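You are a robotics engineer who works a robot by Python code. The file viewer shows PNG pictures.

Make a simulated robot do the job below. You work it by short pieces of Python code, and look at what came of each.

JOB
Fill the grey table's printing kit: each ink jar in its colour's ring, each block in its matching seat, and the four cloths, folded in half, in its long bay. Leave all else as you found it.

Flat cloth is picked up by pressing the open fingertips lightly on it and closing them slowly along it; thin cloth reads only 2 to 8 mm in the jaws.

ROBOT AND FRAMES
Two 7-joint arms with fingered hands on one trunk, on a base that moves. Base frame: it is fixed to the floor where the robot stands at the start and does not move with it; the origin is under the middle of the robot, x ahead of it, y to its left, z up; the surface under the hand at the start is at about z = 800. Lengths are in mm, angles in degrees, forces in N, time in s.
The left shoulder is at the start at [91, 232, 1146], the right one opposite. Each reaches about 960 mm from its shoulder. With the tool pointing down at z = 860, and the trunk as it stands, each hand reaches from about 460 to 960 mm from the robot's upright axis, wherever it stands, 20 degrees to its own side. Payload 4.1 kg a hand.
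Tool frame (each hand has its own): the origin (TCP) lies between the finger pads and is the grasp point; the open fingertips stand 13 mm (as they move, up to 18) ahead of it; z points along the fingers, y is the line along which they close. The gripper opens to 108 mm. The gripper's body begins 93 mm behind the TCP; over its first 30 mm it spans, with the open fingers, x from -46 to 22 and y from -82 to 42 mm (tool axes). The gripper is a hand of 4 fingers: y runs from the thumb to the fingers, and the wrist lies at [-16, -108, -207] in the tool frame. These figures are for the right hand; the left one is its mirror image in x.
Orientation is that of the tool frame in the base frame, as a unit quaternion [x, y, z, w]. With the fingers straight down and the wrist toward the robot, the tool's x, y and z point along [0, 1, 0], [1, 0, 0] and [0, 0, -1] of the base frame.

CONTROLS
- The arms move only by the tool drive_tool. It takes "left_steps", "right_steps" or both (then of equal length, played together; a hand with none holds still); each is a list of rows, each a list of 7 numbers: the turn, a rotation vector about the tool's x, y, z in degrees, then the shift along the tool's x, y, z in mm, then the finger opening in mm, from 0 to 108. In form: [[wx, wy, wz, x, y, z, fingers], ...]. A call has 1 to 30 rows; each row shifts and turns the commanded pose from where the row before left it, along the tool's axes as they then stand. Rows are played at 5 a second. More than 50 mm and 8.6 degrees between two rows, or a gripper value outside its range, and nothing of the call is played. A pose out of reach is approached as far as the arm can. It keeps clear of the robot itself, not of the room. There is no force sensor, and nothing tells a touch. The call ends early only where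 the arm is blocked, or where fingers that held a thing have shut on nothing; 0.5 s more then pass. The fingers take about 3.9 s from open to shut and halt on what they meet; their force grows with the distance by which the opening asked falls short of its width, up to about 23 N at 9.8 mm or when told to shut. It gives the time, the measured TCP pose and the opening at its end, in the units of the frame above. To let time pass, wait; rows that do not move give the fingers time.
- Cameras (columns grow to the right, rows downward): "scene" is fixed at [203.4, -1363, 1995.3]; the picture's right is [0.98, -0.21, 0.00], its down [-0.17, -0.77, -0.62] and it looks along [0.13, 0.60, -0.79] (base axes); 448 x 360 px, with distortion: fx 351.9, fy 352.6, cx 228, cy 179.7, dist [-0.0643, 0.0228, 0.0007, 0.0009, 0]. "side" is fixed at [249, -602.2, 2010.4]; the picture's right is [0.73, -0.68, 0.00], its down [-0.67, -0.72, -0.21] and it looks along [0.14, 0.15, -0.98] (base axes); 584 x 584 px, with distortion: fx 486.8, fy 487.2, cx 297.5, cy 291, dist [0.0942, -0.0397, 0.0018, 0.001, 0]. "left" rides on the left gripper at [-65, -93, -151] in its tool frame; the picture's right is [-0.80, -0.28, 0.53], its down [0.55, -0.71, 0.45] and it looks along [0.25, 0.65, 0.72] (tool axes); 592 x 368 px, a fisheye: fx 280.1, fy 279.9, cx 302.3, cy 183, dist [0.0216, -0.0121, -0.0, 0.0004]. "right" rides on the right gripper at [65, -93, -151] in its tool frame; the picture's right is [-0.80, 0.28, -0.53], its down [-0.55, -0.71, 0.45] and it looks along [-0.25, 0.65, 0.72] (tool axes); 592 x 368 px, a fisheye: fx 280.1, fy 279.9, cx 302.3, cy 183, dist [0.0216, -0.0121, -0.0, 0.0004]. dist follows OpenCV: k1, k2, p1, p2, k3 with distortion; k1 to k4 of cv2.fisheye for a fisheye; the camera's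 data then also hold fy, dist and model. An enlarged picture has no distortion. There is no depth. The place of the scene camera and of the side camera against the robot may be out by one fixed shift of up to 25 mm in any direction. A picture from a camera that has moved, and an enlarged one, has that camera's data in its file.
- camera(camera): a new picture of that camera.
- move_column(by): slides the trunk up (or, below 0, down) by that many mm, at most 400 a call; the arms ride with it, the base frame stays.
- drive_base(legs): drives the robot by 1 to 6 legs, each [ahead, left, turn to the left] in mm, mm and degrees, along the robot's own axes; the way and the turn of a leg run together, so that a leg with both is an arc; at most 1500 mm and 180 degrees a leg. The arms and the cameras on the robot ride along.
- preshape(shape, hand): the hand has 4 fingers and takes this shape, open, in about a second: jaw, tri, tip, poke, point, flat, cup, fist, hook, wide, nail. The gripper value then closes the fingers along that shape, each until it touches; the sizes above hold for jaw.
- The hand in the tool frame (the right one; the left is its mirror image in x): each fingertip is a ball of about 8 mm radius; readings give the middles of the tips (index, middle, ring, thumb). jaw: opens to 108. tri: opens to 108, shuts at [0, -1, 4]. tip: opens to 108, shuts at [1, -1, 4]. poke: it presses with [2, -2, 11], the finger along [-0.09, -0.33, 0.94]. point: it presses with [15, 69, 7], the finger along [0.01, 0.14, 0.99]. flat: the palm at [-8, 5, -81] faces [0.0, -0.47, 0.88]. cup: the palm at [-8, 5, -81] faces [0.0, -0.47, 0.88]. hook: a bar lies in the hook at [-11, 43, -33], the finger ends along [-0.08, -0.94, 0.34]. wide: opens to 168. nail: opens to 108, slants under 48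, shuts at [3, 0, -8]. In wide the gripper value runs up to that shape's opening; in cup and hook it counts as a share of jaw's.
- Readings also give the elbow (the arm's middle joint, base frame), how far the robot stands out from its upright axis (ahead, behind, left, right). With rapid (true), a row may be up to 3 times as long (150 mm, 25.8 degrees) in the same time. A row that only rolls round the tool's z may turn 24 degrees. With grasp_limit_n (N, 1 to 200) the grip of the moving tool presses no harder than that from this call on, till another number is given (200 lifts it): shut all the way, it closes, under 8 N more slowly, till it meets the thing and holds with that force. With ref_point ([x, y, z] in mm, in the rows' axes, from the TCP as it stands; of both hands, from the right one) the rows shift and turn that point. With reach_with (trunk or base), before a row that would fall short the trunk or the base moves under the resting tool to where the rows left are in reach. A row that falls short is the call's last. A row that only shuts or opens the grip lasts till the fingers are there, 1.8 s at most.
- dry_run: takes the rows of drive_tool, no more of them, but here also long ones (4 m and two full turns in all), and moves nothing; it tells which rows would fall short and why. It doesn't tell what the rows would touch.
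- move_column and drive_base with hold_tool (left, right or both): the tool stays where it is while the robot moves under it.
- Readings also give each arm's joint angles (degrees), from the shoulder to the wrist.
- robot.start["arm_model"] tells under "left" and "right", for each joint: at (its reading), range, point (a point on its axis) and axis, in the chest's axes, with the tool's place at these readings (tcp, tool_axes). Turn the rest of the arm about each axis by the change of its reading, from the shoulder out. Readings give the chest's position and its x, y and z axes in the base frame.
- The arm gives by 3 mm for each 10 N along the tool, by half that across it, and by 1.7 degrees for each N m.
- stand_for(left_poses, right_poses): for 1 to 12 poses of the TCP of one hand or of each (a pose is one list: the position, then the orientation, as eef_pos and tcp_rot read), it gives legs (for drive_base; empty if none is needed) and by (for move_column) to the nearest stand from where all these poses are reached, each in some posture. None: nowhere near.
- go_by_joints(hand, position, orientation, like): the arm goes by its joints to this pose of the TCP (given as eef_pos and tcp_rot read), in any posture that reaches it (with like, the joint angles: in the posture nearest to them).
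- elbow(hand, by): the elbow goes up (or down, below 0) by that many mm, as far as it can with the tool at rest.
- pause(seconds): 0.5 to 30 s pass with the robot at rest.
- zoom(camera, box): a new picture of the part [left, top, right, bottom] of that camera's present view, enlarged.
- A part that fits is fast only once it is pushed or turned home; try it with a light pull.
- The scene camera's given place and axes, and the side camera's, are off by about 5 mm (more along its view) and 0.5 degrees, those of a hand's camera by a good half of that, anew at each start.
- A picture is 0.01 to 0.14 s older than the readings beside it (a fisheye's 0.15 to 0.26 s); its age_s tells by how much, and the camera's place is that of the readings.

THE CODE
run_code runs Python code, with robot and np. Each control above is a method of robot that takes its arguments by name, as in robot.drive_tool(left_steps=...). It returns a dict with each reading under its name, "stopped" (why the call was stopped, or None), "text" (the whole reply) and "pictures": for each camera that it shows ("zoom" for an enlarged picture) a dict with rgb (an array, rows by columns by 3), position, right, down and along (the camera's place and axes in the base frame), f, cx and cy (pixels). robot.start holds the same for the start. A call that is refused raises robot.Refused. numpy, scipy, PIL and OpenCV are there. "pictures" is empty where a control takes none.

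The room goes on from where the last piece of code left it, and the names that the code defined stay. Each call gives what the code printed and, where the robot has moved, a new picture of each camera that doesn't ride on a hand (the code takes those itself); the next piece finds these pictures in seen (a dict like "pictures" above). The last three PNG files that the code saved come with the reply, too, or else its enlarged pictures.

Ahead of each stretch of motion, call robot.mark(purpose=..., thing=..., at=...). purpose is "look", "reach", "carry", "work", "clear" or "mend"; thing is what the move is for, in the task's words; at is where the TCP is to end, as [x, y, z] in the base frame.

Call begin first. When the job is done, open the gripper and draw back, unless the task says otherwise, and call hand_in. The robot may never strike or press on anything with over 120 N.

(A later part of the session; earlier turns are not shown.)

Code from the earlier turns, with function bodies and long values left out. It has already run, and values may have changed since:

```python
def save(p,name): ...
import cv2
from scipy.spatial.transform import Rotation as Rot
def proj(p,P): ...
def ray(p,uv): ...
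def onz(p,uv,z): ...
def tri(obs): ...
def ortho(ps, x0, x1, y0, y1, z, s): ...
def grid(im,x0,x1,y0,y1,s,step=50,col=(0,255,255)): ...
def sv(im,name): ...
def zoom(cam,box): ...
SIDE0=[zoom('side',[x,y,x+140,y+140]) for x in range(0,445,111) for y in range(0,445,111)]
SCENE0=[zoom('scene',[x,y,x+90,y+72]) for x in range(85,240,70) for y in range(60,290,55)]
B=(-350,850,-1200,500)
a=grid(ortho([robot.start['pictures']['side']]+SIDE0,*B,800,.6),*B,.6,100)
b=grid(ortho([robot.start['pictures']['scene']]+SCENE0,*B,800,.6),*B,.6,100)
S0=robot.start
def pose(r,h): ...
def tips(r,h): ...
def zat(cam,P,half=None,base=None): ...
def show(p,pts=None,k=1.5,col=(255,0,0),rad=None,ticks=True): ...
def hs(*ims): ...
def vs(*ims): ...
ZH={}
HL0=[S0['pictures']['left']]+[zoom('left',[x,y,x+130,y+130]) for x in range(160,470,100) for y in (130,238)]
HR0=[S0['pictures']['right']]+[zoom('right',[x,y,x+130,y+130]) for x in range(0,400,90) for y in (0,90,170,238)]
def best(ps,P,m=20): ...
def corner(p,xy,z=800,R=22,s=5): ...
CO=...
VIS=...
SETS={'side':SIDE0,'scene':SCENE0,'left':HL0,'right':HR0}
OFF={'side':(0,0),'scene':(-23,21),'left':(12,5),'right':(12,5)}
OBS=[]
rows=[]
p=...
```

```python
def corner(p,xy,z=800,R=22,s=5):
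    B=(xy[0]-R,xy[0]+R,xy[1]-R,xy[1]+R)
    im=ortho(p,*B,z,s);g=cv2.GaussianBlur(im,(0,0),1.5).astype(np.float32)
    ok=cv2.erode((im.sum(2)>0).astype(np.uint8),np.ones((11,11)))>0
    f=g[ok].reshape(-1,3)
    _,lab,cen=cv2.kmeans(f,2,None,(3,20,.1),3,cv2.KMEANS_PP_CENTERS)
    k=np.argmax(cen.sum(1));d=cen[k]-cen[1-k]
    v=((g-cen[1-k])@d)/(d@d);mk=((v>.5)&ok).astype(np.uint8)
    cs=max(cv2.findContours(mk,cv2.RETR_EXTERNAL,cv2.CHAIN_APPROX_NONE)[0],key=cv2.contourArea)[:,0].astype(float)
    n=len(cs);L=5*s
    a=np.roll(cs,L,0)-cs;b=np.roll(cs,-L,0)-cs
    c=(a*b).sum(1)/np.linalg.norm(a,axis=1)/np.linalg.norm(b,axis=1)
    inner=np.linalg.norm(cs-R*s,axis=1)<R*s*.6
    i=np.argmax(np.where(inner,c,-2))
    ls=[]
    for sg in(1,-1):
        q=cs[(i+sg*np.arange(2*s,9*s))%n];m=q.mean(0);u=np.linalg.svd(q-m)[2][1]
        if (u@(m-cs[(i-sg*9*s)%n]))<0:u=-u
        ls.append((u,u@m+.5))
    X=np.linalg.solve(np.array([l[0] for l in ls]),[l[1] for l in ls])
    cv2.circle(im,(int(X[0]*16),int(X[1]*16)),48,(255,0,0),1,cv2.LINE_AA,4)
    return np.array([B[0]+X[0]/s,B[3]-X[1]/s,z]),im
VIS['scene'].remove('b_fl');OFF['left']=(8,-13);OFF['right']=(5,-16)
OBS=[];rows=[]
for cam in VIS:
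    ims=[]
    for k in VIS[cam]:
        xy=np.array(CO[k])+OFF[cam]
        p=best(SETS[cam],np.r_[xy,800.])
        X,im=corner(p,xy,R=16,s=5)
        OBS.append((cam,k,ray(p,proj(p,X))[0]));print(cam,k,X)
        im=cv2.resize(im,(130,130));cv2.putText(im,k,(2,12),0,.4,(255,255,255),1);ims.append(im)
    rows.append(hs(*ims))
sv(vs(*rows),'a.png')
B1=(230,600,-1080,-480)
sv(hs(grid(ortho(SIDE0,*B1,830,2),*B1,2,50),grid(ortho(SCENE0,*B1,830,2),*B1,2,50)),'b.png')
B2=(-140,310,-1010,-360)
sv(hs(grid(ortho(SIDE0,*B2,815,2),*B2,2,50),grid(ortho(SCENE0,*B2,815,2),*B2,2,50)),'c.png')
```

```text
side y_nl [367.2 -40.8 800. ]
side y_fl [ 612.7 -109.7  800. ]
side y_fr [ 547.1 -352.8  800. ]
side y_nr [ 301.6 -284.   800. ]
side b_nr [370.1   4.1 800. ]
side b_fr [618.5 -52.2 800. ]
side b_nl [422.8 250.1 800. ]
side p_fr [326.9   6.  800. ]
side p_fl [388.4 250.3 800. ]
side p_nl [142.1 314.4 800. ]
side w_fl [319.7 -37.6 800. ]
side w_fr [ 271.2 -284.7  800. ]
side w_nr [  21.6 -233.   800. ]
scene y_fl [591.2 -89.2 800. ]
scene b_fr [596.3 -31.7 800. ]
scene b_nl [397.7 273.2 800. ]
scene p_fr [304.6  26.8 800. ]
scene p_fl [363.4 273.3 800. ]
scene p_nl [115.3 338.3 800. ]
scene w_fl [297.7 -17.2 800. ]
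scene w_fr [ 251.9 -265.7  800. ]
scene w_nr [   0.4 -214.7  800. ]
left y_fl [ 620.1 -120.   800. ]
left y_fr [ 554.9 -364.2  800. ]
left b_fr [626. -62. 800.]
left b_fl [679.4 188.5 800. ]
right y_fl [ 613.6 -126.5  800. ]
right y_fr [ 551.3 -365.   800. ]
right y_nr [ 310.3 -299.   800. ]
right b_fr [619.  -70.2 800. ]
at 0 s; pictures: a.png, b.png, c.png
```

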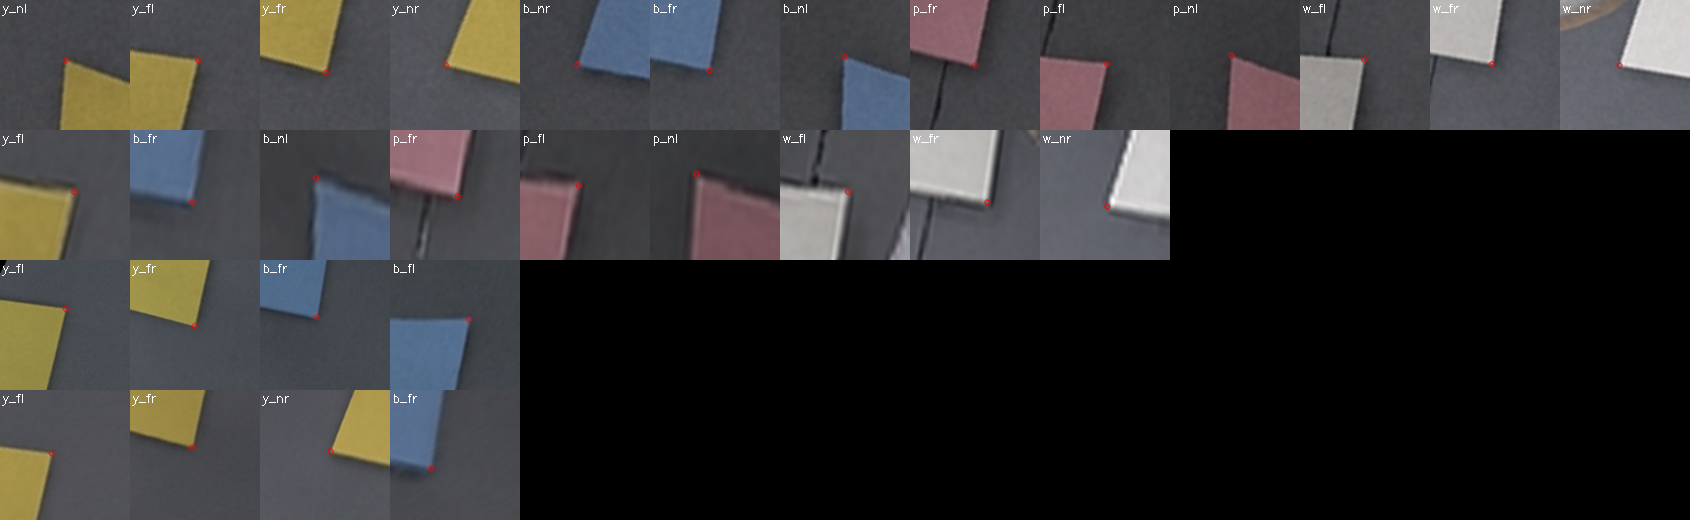

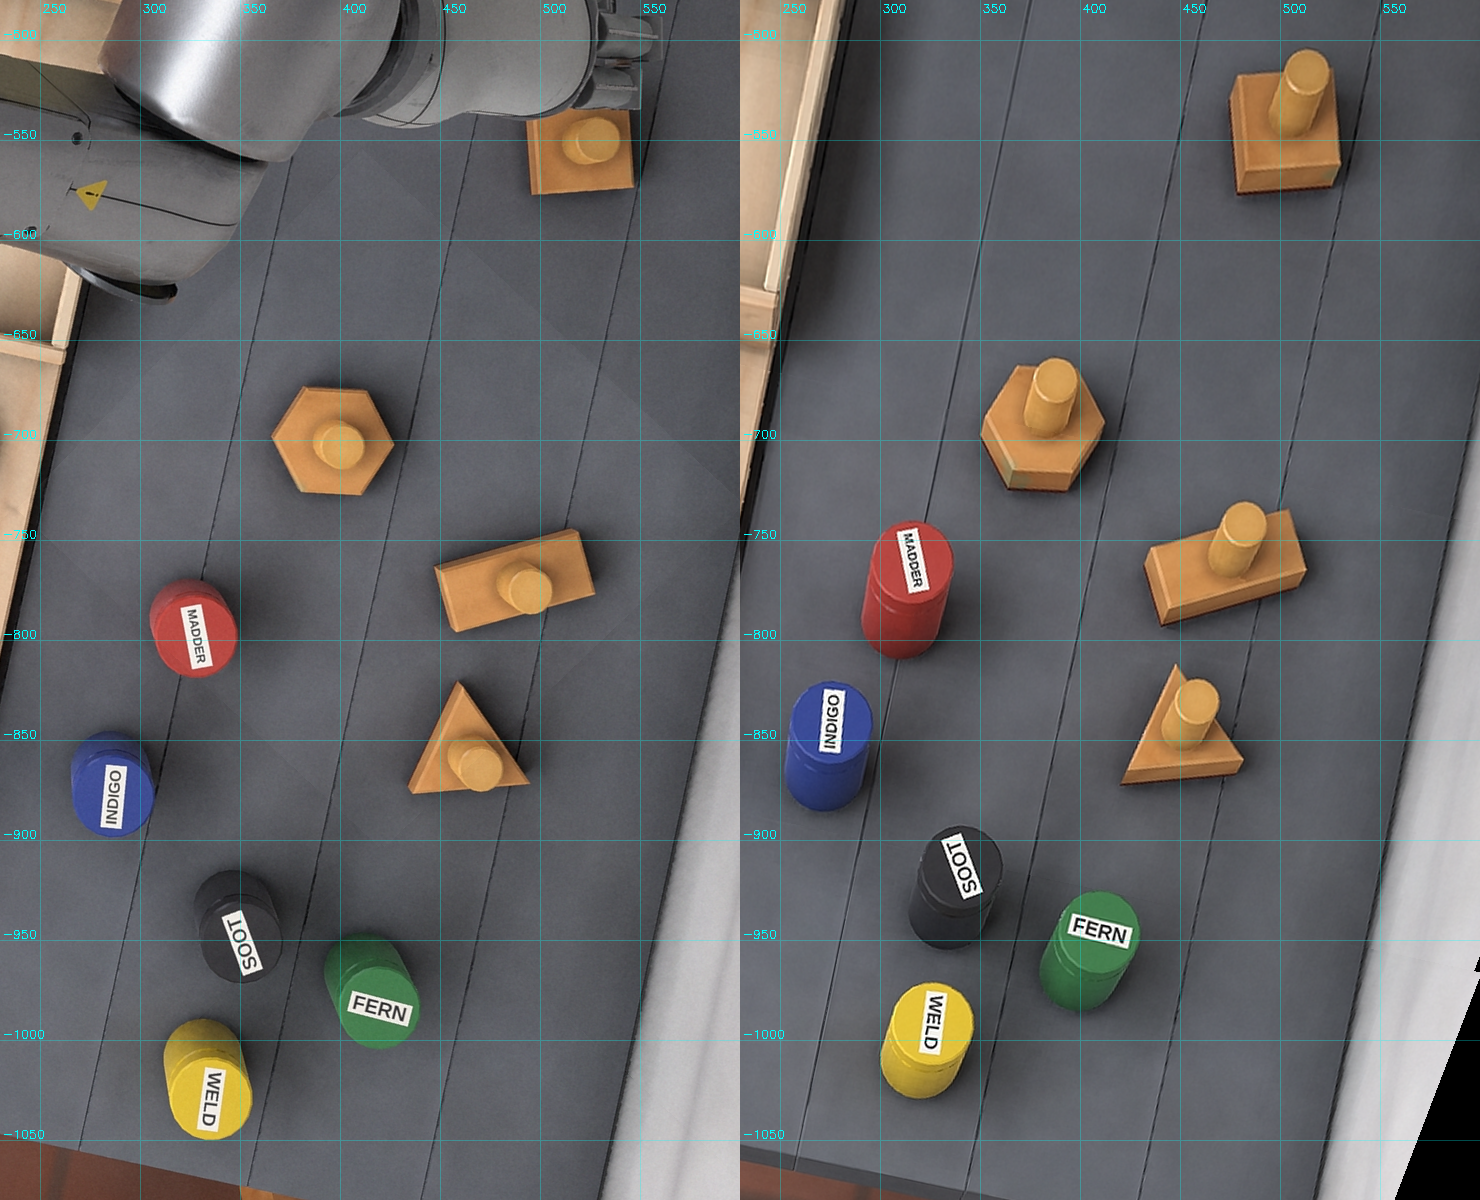

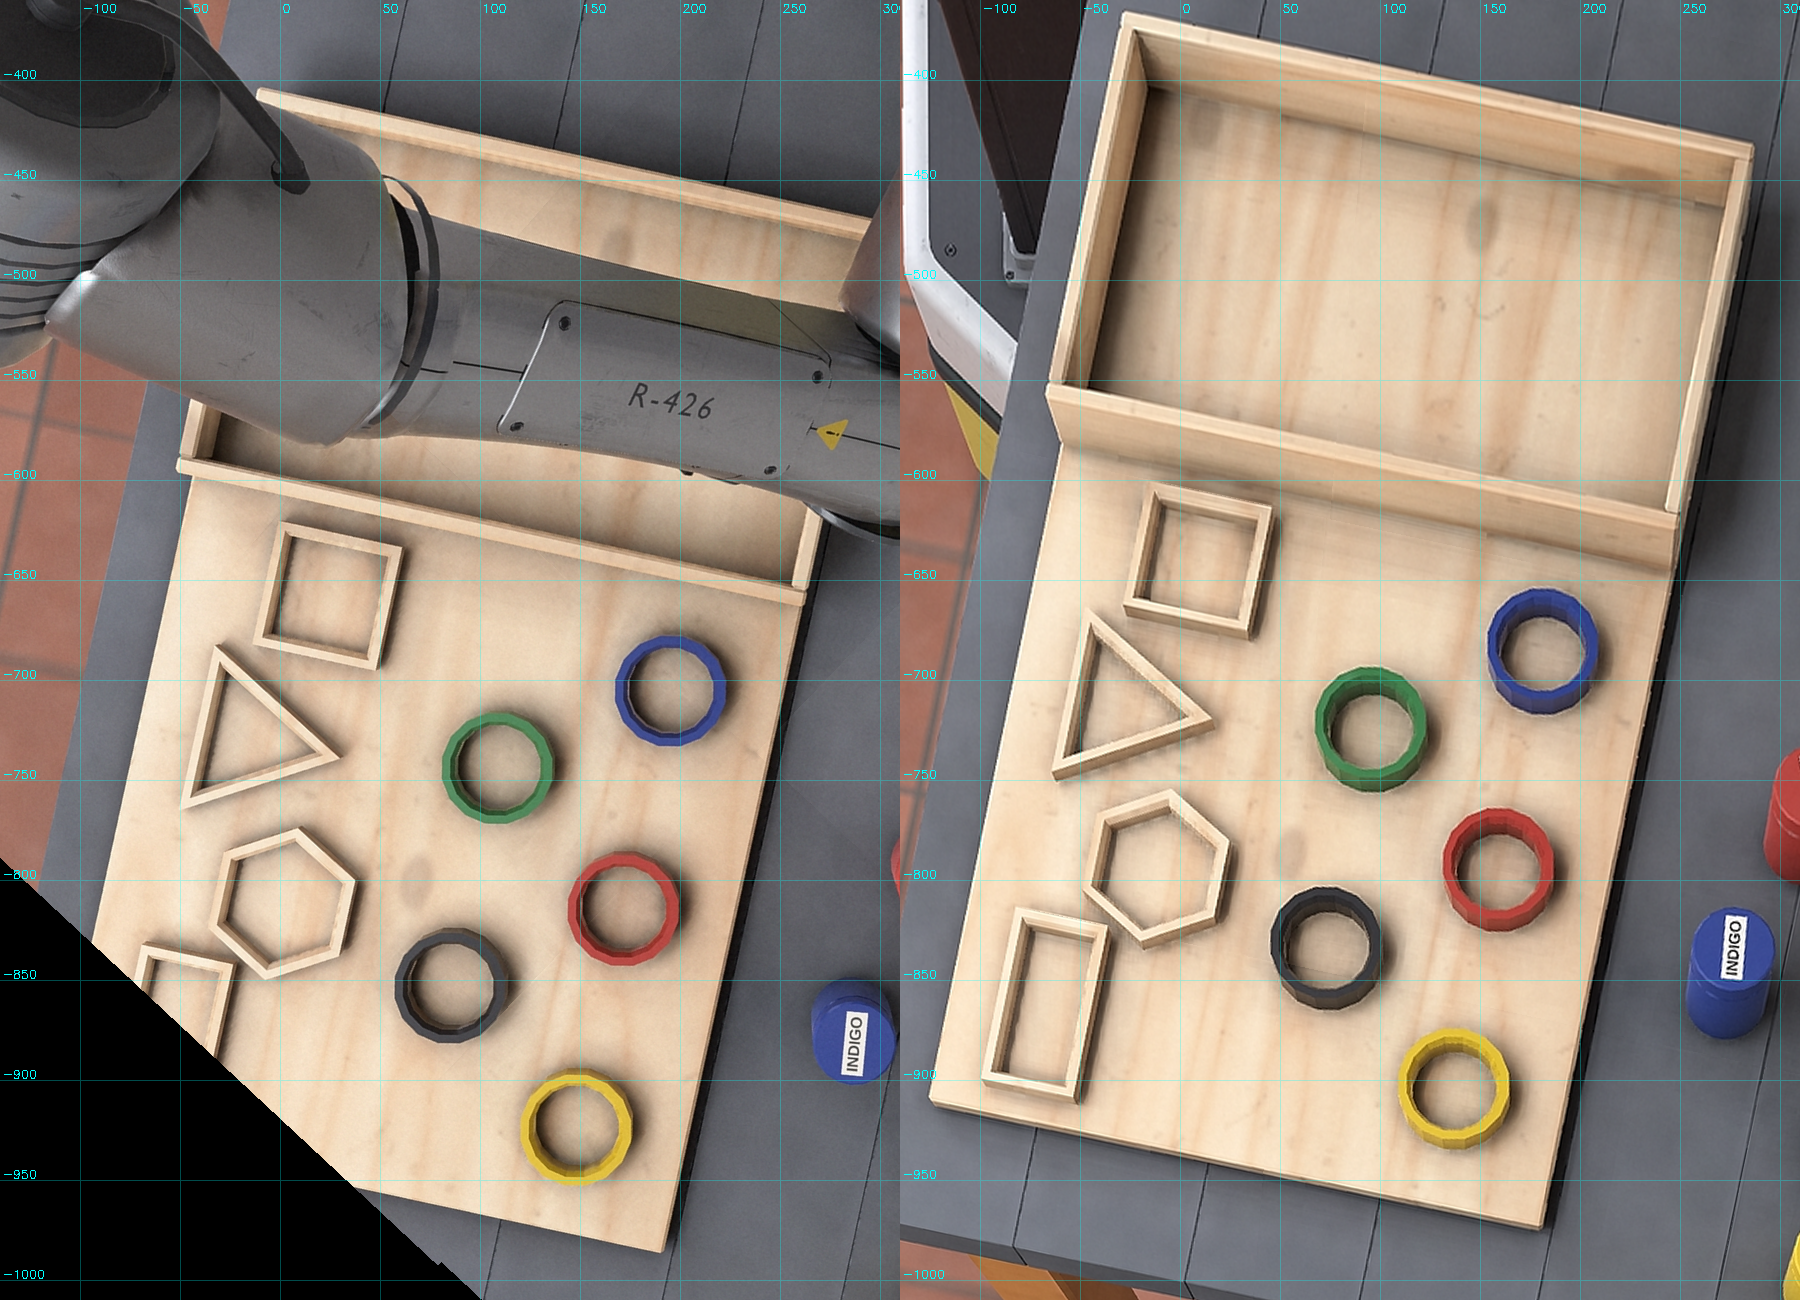

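```python
from scipy.optimize import least_squares
def addo(cam,k,B,z,s,px):
    P=np.array([B[0]+px[0]/s,B[3]-px[1]/s,z]);d=P-S0['pictures'][cam]['position'];OBS.append((cam,k,d/np.linalg.norm(d)))
OBS=OBS[:30]
for k,(a,b) in {'red':((196.5,637),(912.5,562)),'blue':((113.5,797),(832,721)),'black':((241.5,943),(962.5,866)),'green':((379.5,1008),(1100,931.5)),'yellow':((211,1099),(933,1022.5)),
  'sq':((598,140),(1306.5,72)),'hex':((341,447),(1055.5,380.5)),'rect':((530,592),(1244,524)),'tri':((481,769),(1198,700.5))}.items():
    addo('side','T'+k,B1,830,2,a);addo('scene','T'+k,B1,830,2,(b[0]-740,b[1]))
for k,(a,b) in {'kfr':((664,1251),(1542,1226)),'bnr':((177,469),(1046,392)),'bfr':((803,605),(1676,526)),'bnl':((259,88),(1122,12)),
  't1':((218,645),(1089,607)),'t2':((341,758),(1214,720)),'t3':((183,809),(1052,772)),'s1':((282,521),(1152,482)),'s2':((403,548),(1274,506)),'s3':((377,669),(1248,629)),'s4':((254,643),(1124,603))}.items():
    addo('side','K'+k,B2,815,2,a);addo('scene','K'+k,B2,815,2,(b[0]-900,b[1]))
def up(px,k): return (np.array(px)+.5)/k-.5
OBS.append(('right','Tsq',ray(ZH['right'],up((1263-888,391),1.5))[0]))
OBS.append(('right','Trect',ray(ZH['right'],up((1640-888,697),1.5))[0]))
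TL,TR=tips(S0,'left'),tips(S0,'right')
KN=[('scene',TL[3],ray(ZH['scene','left'],up((220,343),2))[0]),('scene',TL[0],ray(ZH['scene','left'],up((533,331),2))[0]),
    ('scene',TR[3],ray(ZH['scene','right'],up((1067-896,345),2))[0]),('scene',TR[2],ray(ZH['scene','right'],up((1465-896,324),2))[0]),
    ('side',TL[0],ray(ZH['side','left'],up((630,310),1.5))[0]),
    ('left',TL[0],ray(ZH['left'],up((381,203),1.5))[0]),('left',TL[1],ray(ZH['left'],up((324,242),1.5))[0]),('left',TL[3],ray(ZH['left'],up((492,742),1.5))[0]),
    ('right',TR[0],ray(ZH['right'],up((1325-888,220),1.5))[0]),('right',TR[1],ray(ZH['right'],up((1378-888,257),1.5))[0]),('right',TR[3],ray(ZH['right'],up((1216-888,752),1.5))[0])]
CAMS=['side','scene','left','right']
def runBA():
    names=sorted({o[1] for o in OBS if sum(q[1]==o[1] for q in OBS)>1})
    P0=[]
    for n in names:
        o=[q for q in OBS if q[1]==n][0];c=S0['pictures'][o[0]]['position'];P0.append(c+o[2]*(810-c[2])/o[2][2])
    def f(x,dbg=False):
        cs=x[:24].reshape(4,6);sh=x[24:27];zt=x[27];P=x[28:].reshape(-1,3);r=[]
        Rs=[Rot.from_rotvec(c[3:],degrees=True).as_matrix() for c in cs]
        pos=[S0['pictures'][c]['position']+cs[i,:3]+(sh if i<2 else 0) for i,c in enumerate(CAMS)]
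        for c,n,d in OBS:
            if n not in names: continue
            i=CAMS.index(c);e=np.cross(P[names.index(n)]-pos[i],Rs[i]@d);r+=list(e/(.4 if '_' in n else .6))
            if dbg and np.linalg.norm(e)>.7: print(c,n,np.linalg.norm(e))
        for c,X,d in KN:
            i=CAMS.index(c);e=np.cross(X-pos[i],Rs[i]@d);r+=list(e/(1.5 if i<2 else 1))
            if dbg: print('KN',c,np.linalg.norm(e))
        for j,n in enumerate(names):
            if '_' in n: r.append((P[j,2]-zt)/.5)
        for grp in(['Tred','Tblue','Tblack','Tgreen','Tyellow'],['Tsq','Thex','Trect','Ttri'],['Kt1','Kt2','Kt3','Ks1','Ks2','Ks3','Ks4'],['Kbnr','Kbfr','Kbnl']):
            z=np.array([P[names.index(g),2] for g in grp]);r+=list((z-z.mean())/.2)
        r+=list(cs[:2,:3].ravel()/5)+list(cs[:2,3:].ravel()/.4)+list(cs[2:,:3].ravel()/2.5)+list(cs[2:,3:].ravel()/.25)+list(sh/15)+[(zt-801)/10]
        return np.array(r)
    s=least_squares(f,np.r_[np.zeros(27),800,np.ravel(P0)],x_scale='jac');f(s.x,True)
    sd=np.sqrt(np.diag(np.linalg.inv(s.jac.T@s.jac)))
    return s.x,names,sd
x,names,sd=runBA()
np.set_printoptions(precision=2)
print(x[:24].reshape(4,6),x[24:28],sd[27])
PT={n:x[28:].reshape(-1,3)[i] for i,n in enumerate(names)}
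for i,n in enumerate(names): print(n,PT[n],sd[28:].reshape(-1,3)[i])
```

```text
side Kt3 0.7808633108944686
scene Kt3 0.754735567201677
KN scene 0.7479791045407655
KN scene 0.811753060487413
KN scene 1.2344969254254803
KN scene 0.7160813487881323
KN side 2.6216366530878292
KN left 0.13631922304807767
KN left 0.48006027872127305
KN left 1.0948173610924798
KN right 0.8108088902019209
KN right 0.5405200296655742
KN right 0.7956303912621726
[[ 0.79 -0.99 -0.9   0.18  0.03  0.34]
 [ 0.26 -0.02 -0.7  -0.12 -0.55 -0.35]
 [-1.77  0.61 -1.92 -0.08  0.33  0.09]
 [-1.48  2.1   4.4   0.2   0.03 -0.04]] [  9.42  -9.1  -14.37 802.59] 1.3718490153367489
Kbfr [ 270.92 -666.26  849.06] [1.09 1.19 1.54]
Kbnl [   8.1  -420.34  849.02] [1.52 1.32 1.54]
Kbnr [ -29.59 -602.65  849.07] [1.73 1.43 1.54]
Kkfr [ 204.43 -988.25  810.67] [1.6  2.01 2.09]
Ks1 [  15.8  -628.05  822.82] [1.61 1.4  1.53]
Ks2 [  75.28 -640.46  822.86] [1.47 1.34 1.53]
Ks3 [  62.54 -700.14  822.84] [1.55 1.45 1.53]
Ks4 [   2.13 -687.62  822.85] [1.7  1.49 1.53]
Kt1 [ -15.26 -689.05  822.82] [1.75 1.52 1.53]
Kt2 [  45.4  -744.16  822.82] [1.64 1.54 1.53]
Kt3 [ -32.87 -769.62  822.81] [1.87 1.67 1.53]
Tblack [ 358.53 -943.14  861.28] [1.36 1.78 1.49]
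Tblue [ 296.47 -873.47  861.28] [1.31 1.62 1.49]
Tgreen [ 424.73 -974.3   861.25] [1.38 1.84 1.49]
Thex [ 405.91 -705.67  853.76] [1.01 1.16 1.23]
Trect [ 497.32 -775.02  853.75] [1.05 1.28 1.22]
Tred [ 335.74 -796.84  861.26] [1.17 1.42 1.48]
Tsq [ 528.87 -556.48  853.75] [0.84 0.77 1.22]
Ttri [ 474.23 -860.58  853.77] [1.22 1.52 1.23]
Tyellow [  344.12 -1018.09   861.27] [1.47 1.99 1.49]
b_fr [620.01 -63.73 802.56] [0.92 1.1  1.42]
b_nl [425.25 234.12 802.69] [1.13 1.98 1.46]
p_fl [391.37 234.13 802.64] [1.14 2.01 1.46]
p_fr [332.06  -7.86 802.58] [0.89 1.43 1.44]
p_nl [147.83 296.18 802.61] [1.5  2.52 1.48]
w_fl [325.08 -50.99 802.57] [0.86 1.34 1.44]
w_fr [ 278.62 -295.27  802.59] [0.82 0.96 1.41]
w_nr [  31.99 -245.75  802.51] [1.45 1.39 1.43]
y_fl [ 614.5  -120.6   802.57] [0.87 0.92 1.39]
y_fr [ 550.97 -361.13  802.63] [0.79 0.59 1.39]
y_nr [ 308.62 -294.5   802.57] [0.74 0.88 1.45]
at 0 s; pictures: none, as the robot has not moved
```

```python
CAL={c:(x[:24].reshape(4,6)[i,:3]+(x[24:27] if i<2 else 0),Rot.from_rotvec(x[:24].reshape(4,6)[i,3:],degrees=True).as_matrix()) for i,c in enumerate(CAMS)}
ANG=-11.95
RT=Rot.from_euler('z',ANG,degrees=True);MT=RT.as_matrix()   # table->base
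def t2b(P): return np.asarray(P,float)@MT.T
def b2t(P): return np.asarray(P,float)@MT
def cal(p,cam,r=None):
    """corrected camera, expressed in the table frame"""
    dp,dR=CAL[cam]
    if cam in('left','right'):
        M0=np.array([S0['pictures'][cam][k] for k in('right','down','along')]).T
        M1=np.array([p[k] for k in('right','down','along')]).T
        D=M1@np.linalg.inv(M0);dp=D@dp;dR=D@dR@np.linalg.inv(D)
    q=dict(p);q['position']=b2t(p['position']+dp)
    for k in('right','down','along'): q[k]=b2t(dR@p[k])
    return q
SI=[cal(p,'side') for p in SIDE0];SC=[cal(p,'scene') for p in SCENE0]
for n in PT: print(n,b2t(PT[n]))
B=(-50,800,-1050,620)
a=grid(ortho([cal(S0['pictures']['side'],'side')]+SI,*B,801,.8),*B,.8,100);b=grid(ortho([cal(S0['pictures']['scene'],'scene')]+SC,*B,801,.8),*B,.8,100)
sv(np.hstack([a,b]),'a.png')
B3=(70,330,-920,-580)
sv(hs(grid(ortho(SI,*B3,823,3.5),*B3,3.5,50),grid(ortho(SC,*B3,823,3.5),*B3,3.5,50)),'b.png')
```

```text
Kbfr [ 403.   -595.72  849.06]
Kbnl [  94.96 -409.55  849.02]
Kbnr [  95.83 -595.72  849.07]
Kkfr [ 404.62 -924.51  810.67]
Ks1 [ 145.5  -611.17  822.82]
Ks2 [ 206.26 -610.99  822.86]
Ks3 [ 206.16 -672.02  822.84]
Ks4 [ 144.46 -672.27  822.85]
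Kt1 [ 127.74 -677.28  822.82]
Kt2 [ 198.5  -718.64  822.82]
Kt3 [ 127.2  -759.75  822.81]
Tblack [ 546.05 -848.46  861.28]
Tblue [ 470.9  -793.16  861.28]
Tgreen [ 617.27 -865.25  861.25]
Thex [ 543.23 -606.33  853.76]
Trect [ 647.01 -655.25  853.75]
Tred [ 493.46 -710.06  861.26]
Tsq [ 632.64 -434.92  853.75]
Ttri [ 642.14 -743.74  853.77]
Tyellow [ 547.47 -924.77  861.27]
b_fr [619.77  66.03 802.56]
b_nl [367.56 317.1  802.69]
p_fl [334.41 310.09 802.64]
p_fr [326.49  61.06 802.58]
p_nl [ 83.3  320.37 802.61]
w_fl [328.6   17.43 802.57]
w_fr [ 333.72 -231.18  802.59]
w_nr [  82.18 -233.8   802.51]
y_fl [626.15   9.25 802.57]
y_fr [ 613.8  -239.23  802.63]
y_nr [ 362.91 -224.21  802.57]
at 0 s; pictures: a.png, b.png
```

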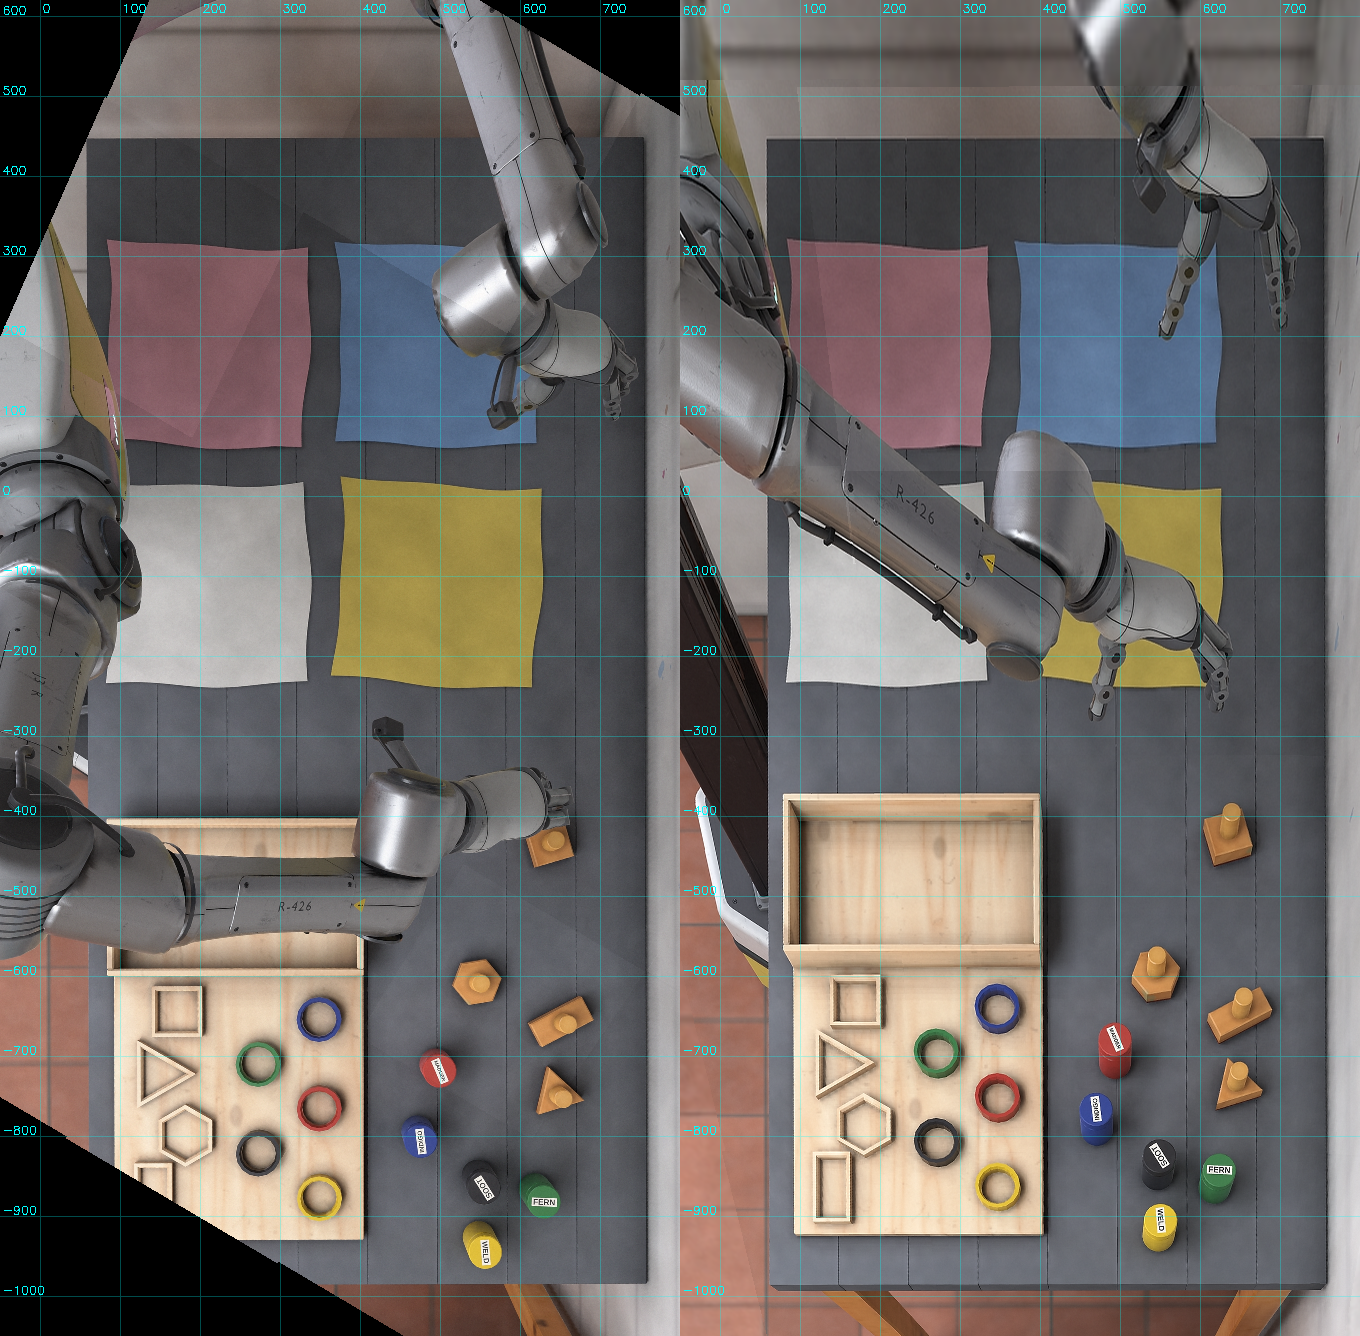

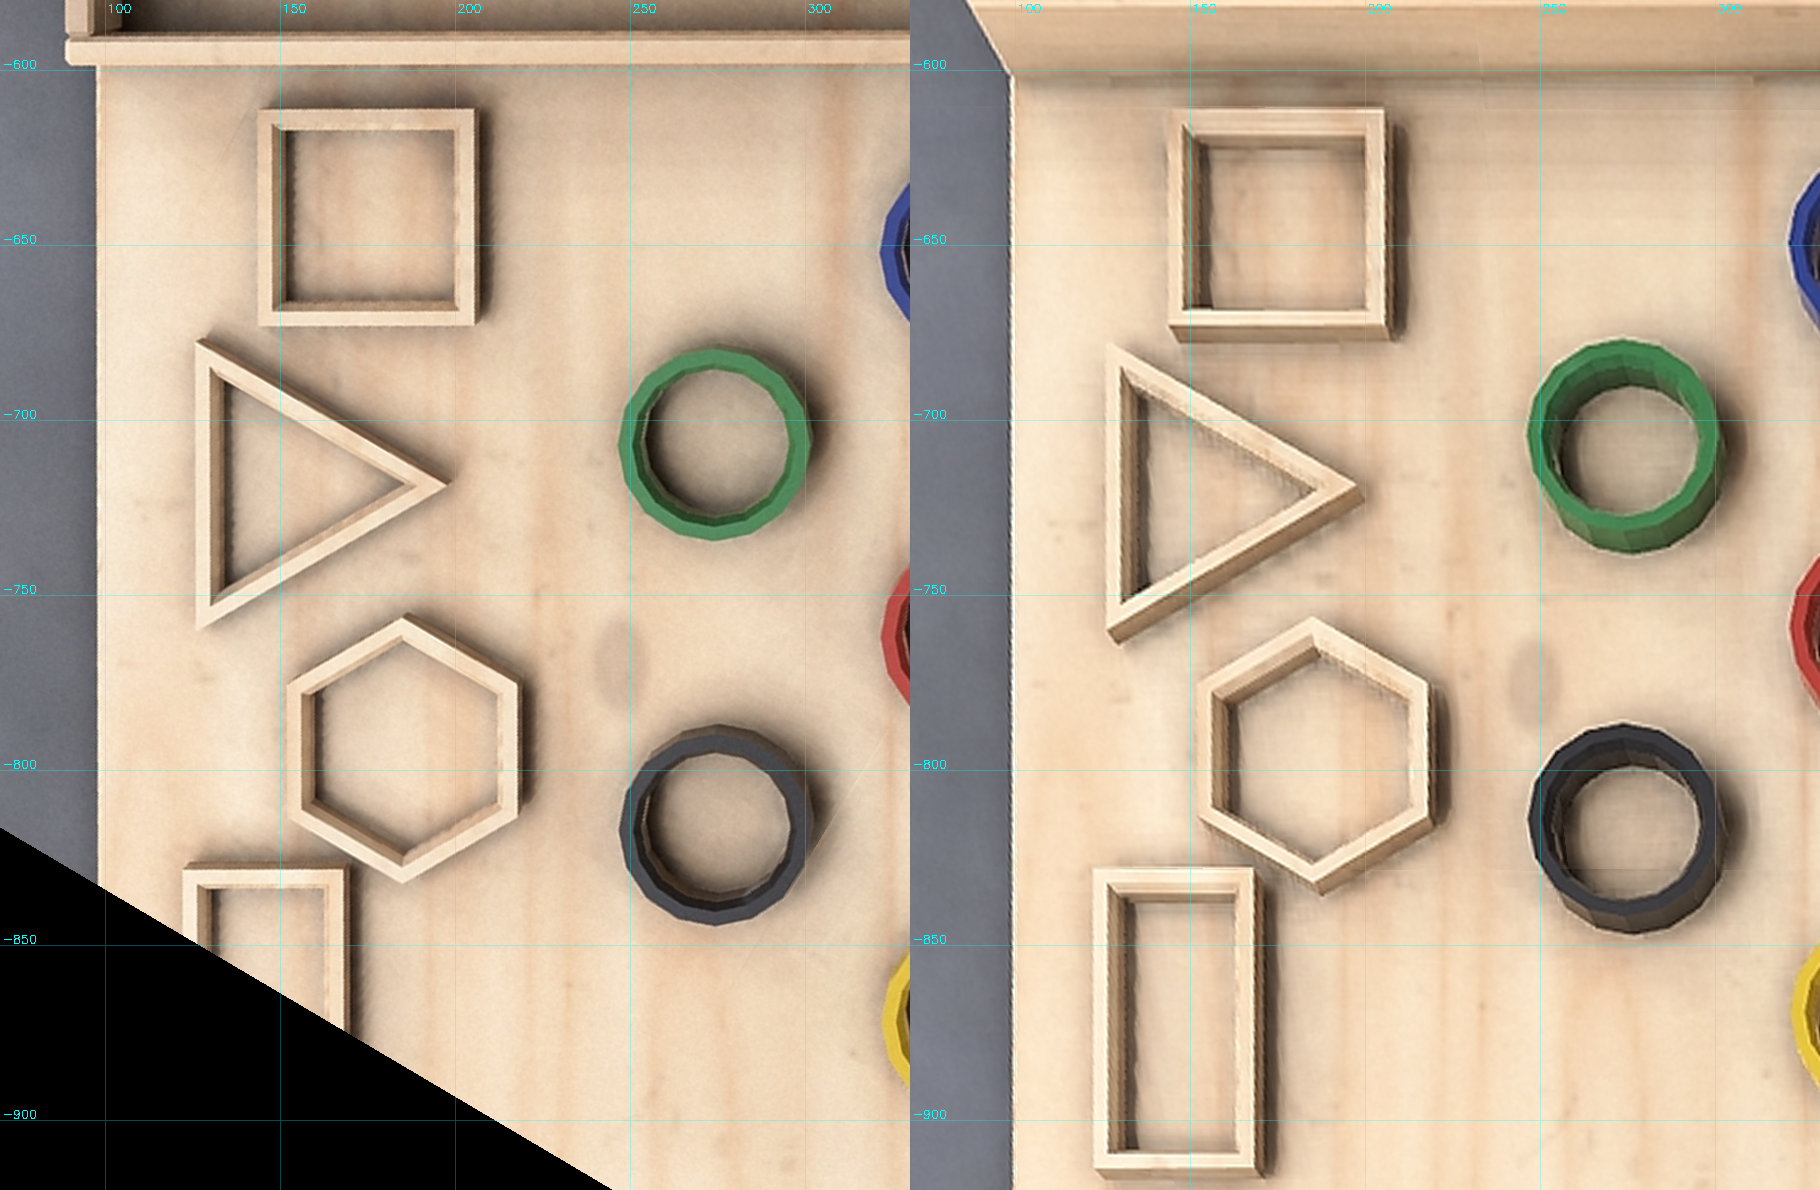

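```python
from scipy.ndimage import map_coordinates, gaussian_filter
from scipy.optimize import minimize
def poly(kind,size,n=12):
    if kind=='circ':
        a=np.linspace(0,2*np.pi,64,endpoint=False);N=np.c_[np.cos(a),np.sin(a)];return N*size[0],N
    if kind=='rect': V=np.array([[1,1],[-1,1],[-1,-1],[1,-1]])*np.array([size[1],size[0]])
    else:
        k={'tri':3,'sq':4,'hex':6}[kind];a0={'tri':0,'sq':45,'hex':30}[kind]
        a=np.radians(a0+360/k*np.arange(k));V=np.c_[np.cos(a),np.sin(a)]*size[0]/np.cos(np.pi/k)
    P=[];N=[]
    for i in range(len(V)):
        a,b=V[i],V[(i+1)%len(V)];t=np.linspace(.12,.88,n)[:,None];P.append(a+(b-a)*t);d=(b-a)/np.linalg.norm(b-a);N.append(np.tile([d[1],-d[0]],(n,1)))
    return np.vstack(P),np.vstack(N)
def place2(P,c,ang,z):
    a=np.radians(ang);M=np.array([[np.cos(a),-np.sin(a)],[np.sin(a),np.cos(a)]]);return np.c_[P@M.T+c,np.full(len(P),z)]
def edgescore(p,P,N,d=.5):
    if 'sm' not in p: p['sm']=gaussian_filter(np.asarray(p['rgb']).astype(float),(.8,.8,0))
    a=proj(p,P+N*d);b=proj(p,P-N*d)
    g=np.stack([map_coordinates(p['sm'][...,k],[a[:,1],a[:,0]],order=1,mode='nearest')-map_coordinates(p['sm'][...,k],[b[:,1],b[:,0]],order=1,mode='nearest') for k in range(3)],1)
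    return np.mean(np.sqrt(np.linalg.norm(g,axis=1)+1))
def fit(ps,kind,c,ang,z,sizes,free=('c','ang','z','s')):
    sizes=np.array(sizes,float);x0=np.r_[c,ang,z,sizes.ravel()]
    m=np.array(['c' in free]*2+['ang' in free and kind!='circ','z' in free]+['s' in free]*sizes.size)
    def full(y): x=x0.copy();x[m]=y;return x
    def sc(y,d):
        x=full(y);t=0
        for s in x[4:].reshape(sizes.shape):
            P,N=poly(kind,s);P3=place2(P,x[:2],x[2],x[3]);N3=place2(N,[0,0],x[2],0)
            t+=sum(edgescore(p,P3,N3,d) for p in ps)
        return -t
    y=x0[m]
    for d in(1.,.5):
        y=minimize(sc,y,args=(d,),method='Nelder-Mead',options=dict(initial_simplex=np.vstack([y,y+np.eye(len(y))*d]),xatol=.02,fatol=1e-4,maxiter=1500)).x
    return full(y)
def draw(p,kind,x,ns=1,R=45,s=3.2):
    B=(x[0]-R,x[0]+R,x[1]-R,x[1]+R);im=ortho(p,*B,x[3],s)
    for sz in x[4:].reshape(ns,-1):
        P=place2(poly(kind,sz)[0],x[:2],x[2],x[3])
        for q in P: cv2.circle(im,(int((q[0]-B[0])*s*16),int((B[3]-q[1])*s*16)),10,(255,0,255),-1,cv2.LINE_AA,4)
    return im
def zt(cam,Pt,half=None): return cal(zat(cam,t2b(Pt)-CAL[cam][0],half),cam)
def both(Pt): return [zt('side',Pt),zt('scene',Pt)]
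RING={};ims=[]
for n,c in {'blue':(348,-651),'green':(274,-706),'red':(349,-761),'black':(274,-816),'yellow':(349,-870)}.items():
    ps=both(np.r_[c,827.]);x=fit(ps,'circ',c,0,827,[[22.5],[27]]);RING[n]=x;print('ring',n,x);ims.append(vs(*[draw(p,'circ',x,2,R=36) for p in ps]))
JAR={};im2=[]
for n in RING:
    c=b2t(PT['T'+n]);ps=both(c);x=fit(ps,'circ',c[:2],0,861.3,[[20]]);JAR[n]=x;print('jar',n,x);im2.append(vs(*[draw(p,'circ',x,1,R=36) for p in ps]))
sv(vs(hs(*ims),hs(*im2)),'a.png')
SEAT={};ims=[]
for n,c,sz in [('sq',(175.5,-641.7),[[26.5],[30.5]]),('tri',(151,-718.5),[[19.7],[23.7]]),('hex',(185.3,-794.3),[[28.5],[32.5]]),('rect',(145.5,-871),[[38.5,18.5],[42.5,22.5]])]:
    ps=both(np.r_[c,823.]);x=fit(ps if n!='rect' else ps[1:],n,c,0,822.8,sz,('c','ang','s'));SEAT[n]=x;print('seat',n,x);ims.append(vs(*[draw(p,n,x,2,R=50) for p in ps]))
sv(hs(*ims),'b.png')
ims=[]
for n in SEAT:
    c=b2t(PT['T'+n]);ps=both(c);B=(c[0]-50,c[0]+50,c[1]-50,c[1]+50)
    ims.append(vs(*[grid(ortho(p,*B,821,4),*B,4,20) for p in ps]))
sv(hs(*ims),'c.png')
```

```text
ring blue [ 348.81 -651.67    0.    827.39   22.93   27.06]
ring green [ 274.32 -706.59    0.    827.38   22.96   27.1 ]
ring red [ 349.15 -761.17    0.    827.85   22.93   27.09]
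ring black [ 274.38 -816.26    0.    828.48   22.44   26.86]
ring yellow [ 349.39 -870.68    0.    827.97   22.88   27.17]
jar blue [ 470.2  -793.31    0.    860.68   19.42]
jar green [ 616.79 -865.22    0.    860.08   19.58]
jar red [ 493.11 -709.68    0.    860.06   19.71]
jar black [ 545.86 -848.33    0.    860.61   19.75]
jar yellow [ 547.2  -924.81    0.    860.55   19.73]
seat sq [ 174.38 -642.      0.15  822.8    26.76   30.94]
seat tri [ 149.71 -718.73    0.13  822.8    19.83   23.96]
seat hex [ 184.78 -794.4     0.13  822.8    28.77   32.93]
seat rect [ 144.86 -870.67    0.03  822.8    38.66   18.44   42.77   22.98]
at 0 s; pictures: a.png, b.png, c.png
```

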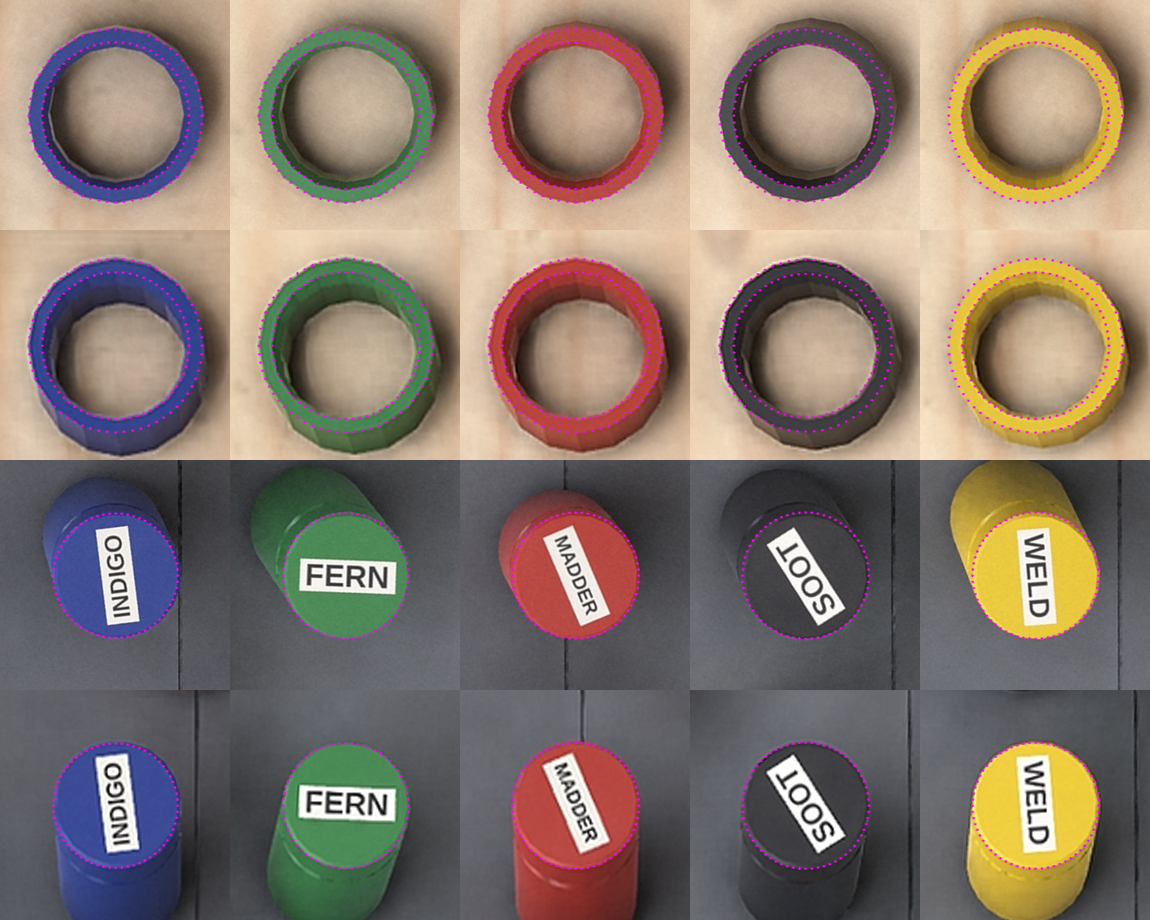

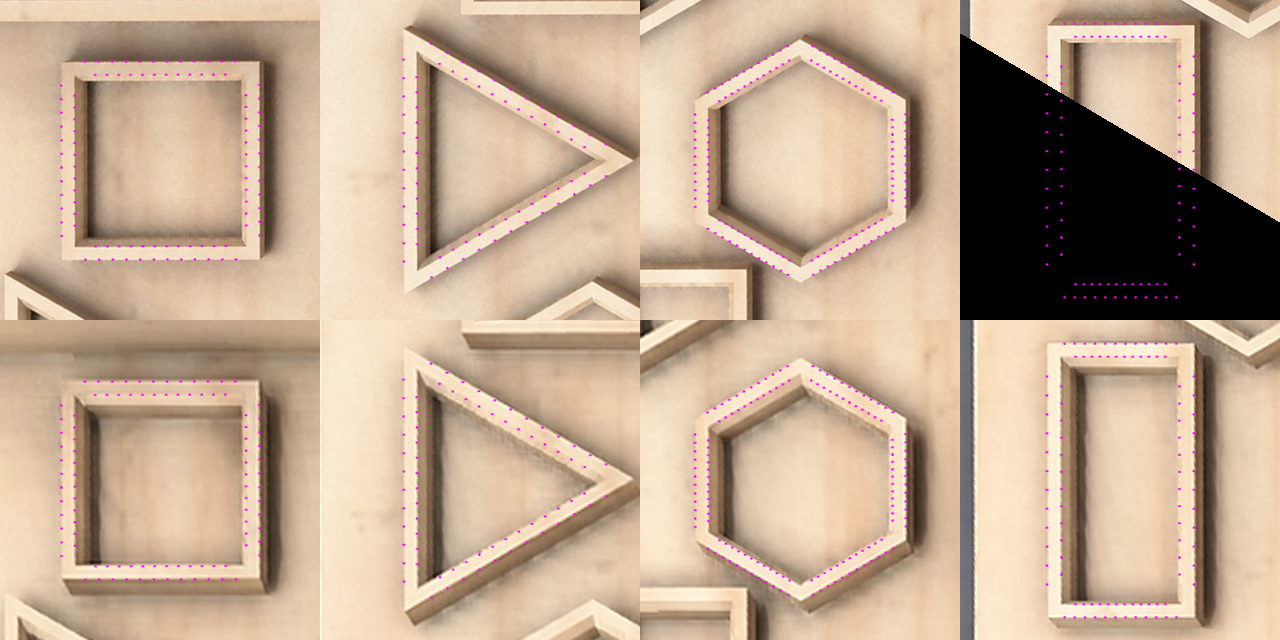

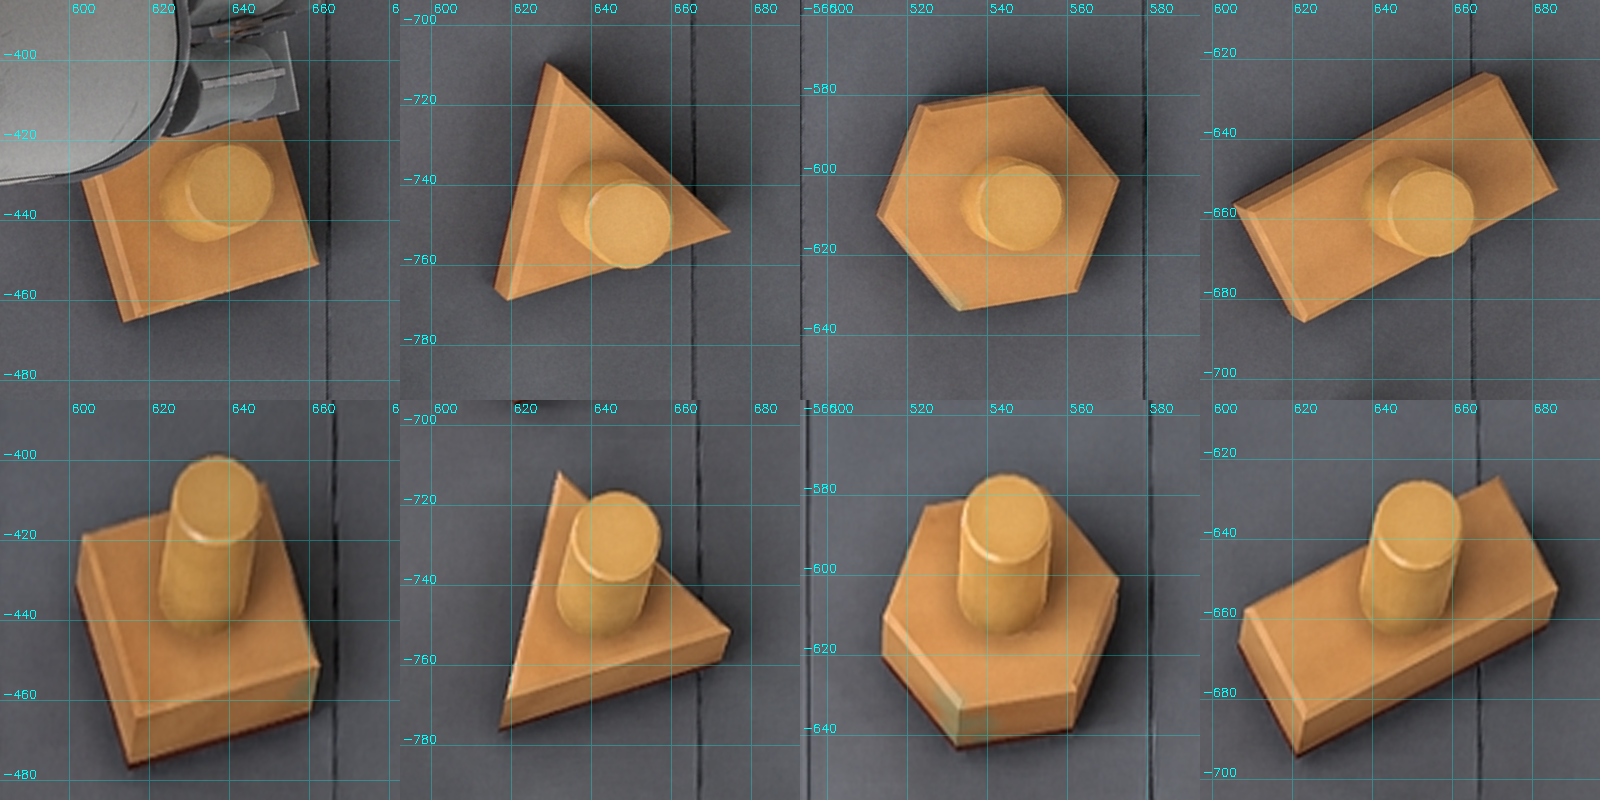

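```python
BLK={};KNOB={};ims=[]
for n,ang,sz in [('sq',16,[[23.5]]),('tri',-14,[[16.5]]),('hex',-21,[[25.5]]),('rect',-63,[[35.5,15.5]])]:
    c=b2t(PT['T'+n]);ps=both(c)
    k=fit(ps,'circ',c[:2],0,853.7,[[10.7]]);KNOB[n]=k
    x=fit(ps,n,k[:2],ang,821,sz);BLK[n]=x;print(n,k,x);ims.append(vs(*[draw(p,n,x,1,R=50) for p in ps]))
sv(hs(*ims),'a.png')
sc0=cal(S0['pictures']['scene'],'scene');si0=cal(S0['pictures']['side'],'side')
p=cal(zoom('scene',[0,60,180,204]),'scene');sv(show(p,k=2),'b.png');PW=p
p=cal(zoom('scene',[50,170,300,360]),'scene');sv(show(p,k=2),'c.png');PW2=p
AM=S0['arm_model']
class Arm:
    def __init__(s,h):
        m=AM[h];s.h=h;s.q0=np.radians(m['at']);s.lim=np.radians(m['range']);s.pt=np.array(m['point']);s.ax=np.array(m['axis']);s.ax/=np.linalg.norm(s.ax,axis=1,keepdims=True)
        s.tcp=np.array(m['tcp']);s.R0=Rot.from_matrix(np.array(m['tool_axes']).T).as_matrix()
        s.K=[np.array([[0,-a[2],a[1]],[a[2],0,-a[0]],[-a[1],a[0],0]]) for a in s.ax];s.K2=[k@k for k in s.K]
    def fk(s,q):
        R=np.eye(3);t=np.zeros(3);P=np.zeros((7,3));A=np.zeros((7,3))
        for i in range(7):
            P[i]=R@s.pt[i]+t;A[i]=R@s.ax[i];d=q[i]-s.q0[i]
            E=np.eye(3)+np.sin(d)*s.K[i]+(1-np.cos(d))*s.K2[i];t=R@(s.pt[i]-E@s.pt[i])+t;R=R@E
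        return R@s.tcp+t,R@s.R0,P,A
    def ik(s,p,R,q,it=60,ns=.0,marg=3):
        q=np.array(q,float);lo=s.lim[:,0]+np.radians(marg);hi=s.lim[:,1]-np.radians(marg);mid=s.lim.mean(1);hw=(s.lim[:,1]-s.lim[:,0])/2
        for k in range(it):
            x,Rx,P,A=s.fk(q);e=np.r_[(p-x)/300,Rot.from_matrix(R@Rx.T).as_rotvec()]
            if np.linalg.norm(e)<1e-3 and (ns==0 or k>it//2): break
            J=np.vstack([np.cross(A,x-P).T/300,A.T]);Jp=J.T@np.linalg.inv(J@J.T+1e-3*np.eye(6));dq=Jp@e
            if ns and k<=it//2: dq+=(np.eye(7)-Jp@J)@(-ns*((q-mid)/hw)**3/hw)
            m=np.abs(dq).max()
            q=np.clip(q+dq*min(1,.3/max(m,1e-9)),lo,hi)
        return q,np.linalg.norm(e)*300
ARM={h:Arm(h) for h in('left','right')}
for h in ARM: print(ARM[h].fk(ARM[h].q0)[0], ARM[h].fk(np.zeros(7))[2])
```

```text
sq [ 632.59 -434.94    0.    853.34   10.76] [ 632.91 -434.81   16.    820.77   23.88]
tri [ 641.5  -744.08    0.    853.94   10.78] [ 641.71 -743.89  -12.99  821.64   17.06]
hex [ 543.07 -606.25    0.    853.8    10.68] [ 543.38 -606.    -20.79  821.34   26.04]
rect [ 646.91 -655.26    0.    854.     10.72] [ 646.37 -655.5   -62.27  821.25   36.93   16.  ]
[ 593.9 -107.1 -157.2] [[  66.3   168.1     0.2 ]
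 [  66.23  241.66    0.03]
 [  66.65  241.39 -114.87]
 [  99.02  240.74 -382.79]
 [  67.81  240.53 -488.56]
 [  68.56  305.2  -713.18]
 [  68.74  305.1  -768.2 ]]
[ 429.1 -510.9 -125.2] [[  66.3  -163.2     0.9 ]
 [  66.34 -236.8     1.03]
 [  66.66 -237.04 -113.88]
 [  99.05 -237.6  -381.7 ]
 [  67.83 -237.81 -487.47]
 [  68.54 -303.48 -711.82]
 [  68.75 -303.57 -766.76]]
at 0 s; pictures: a.png, b.png, c.png
```

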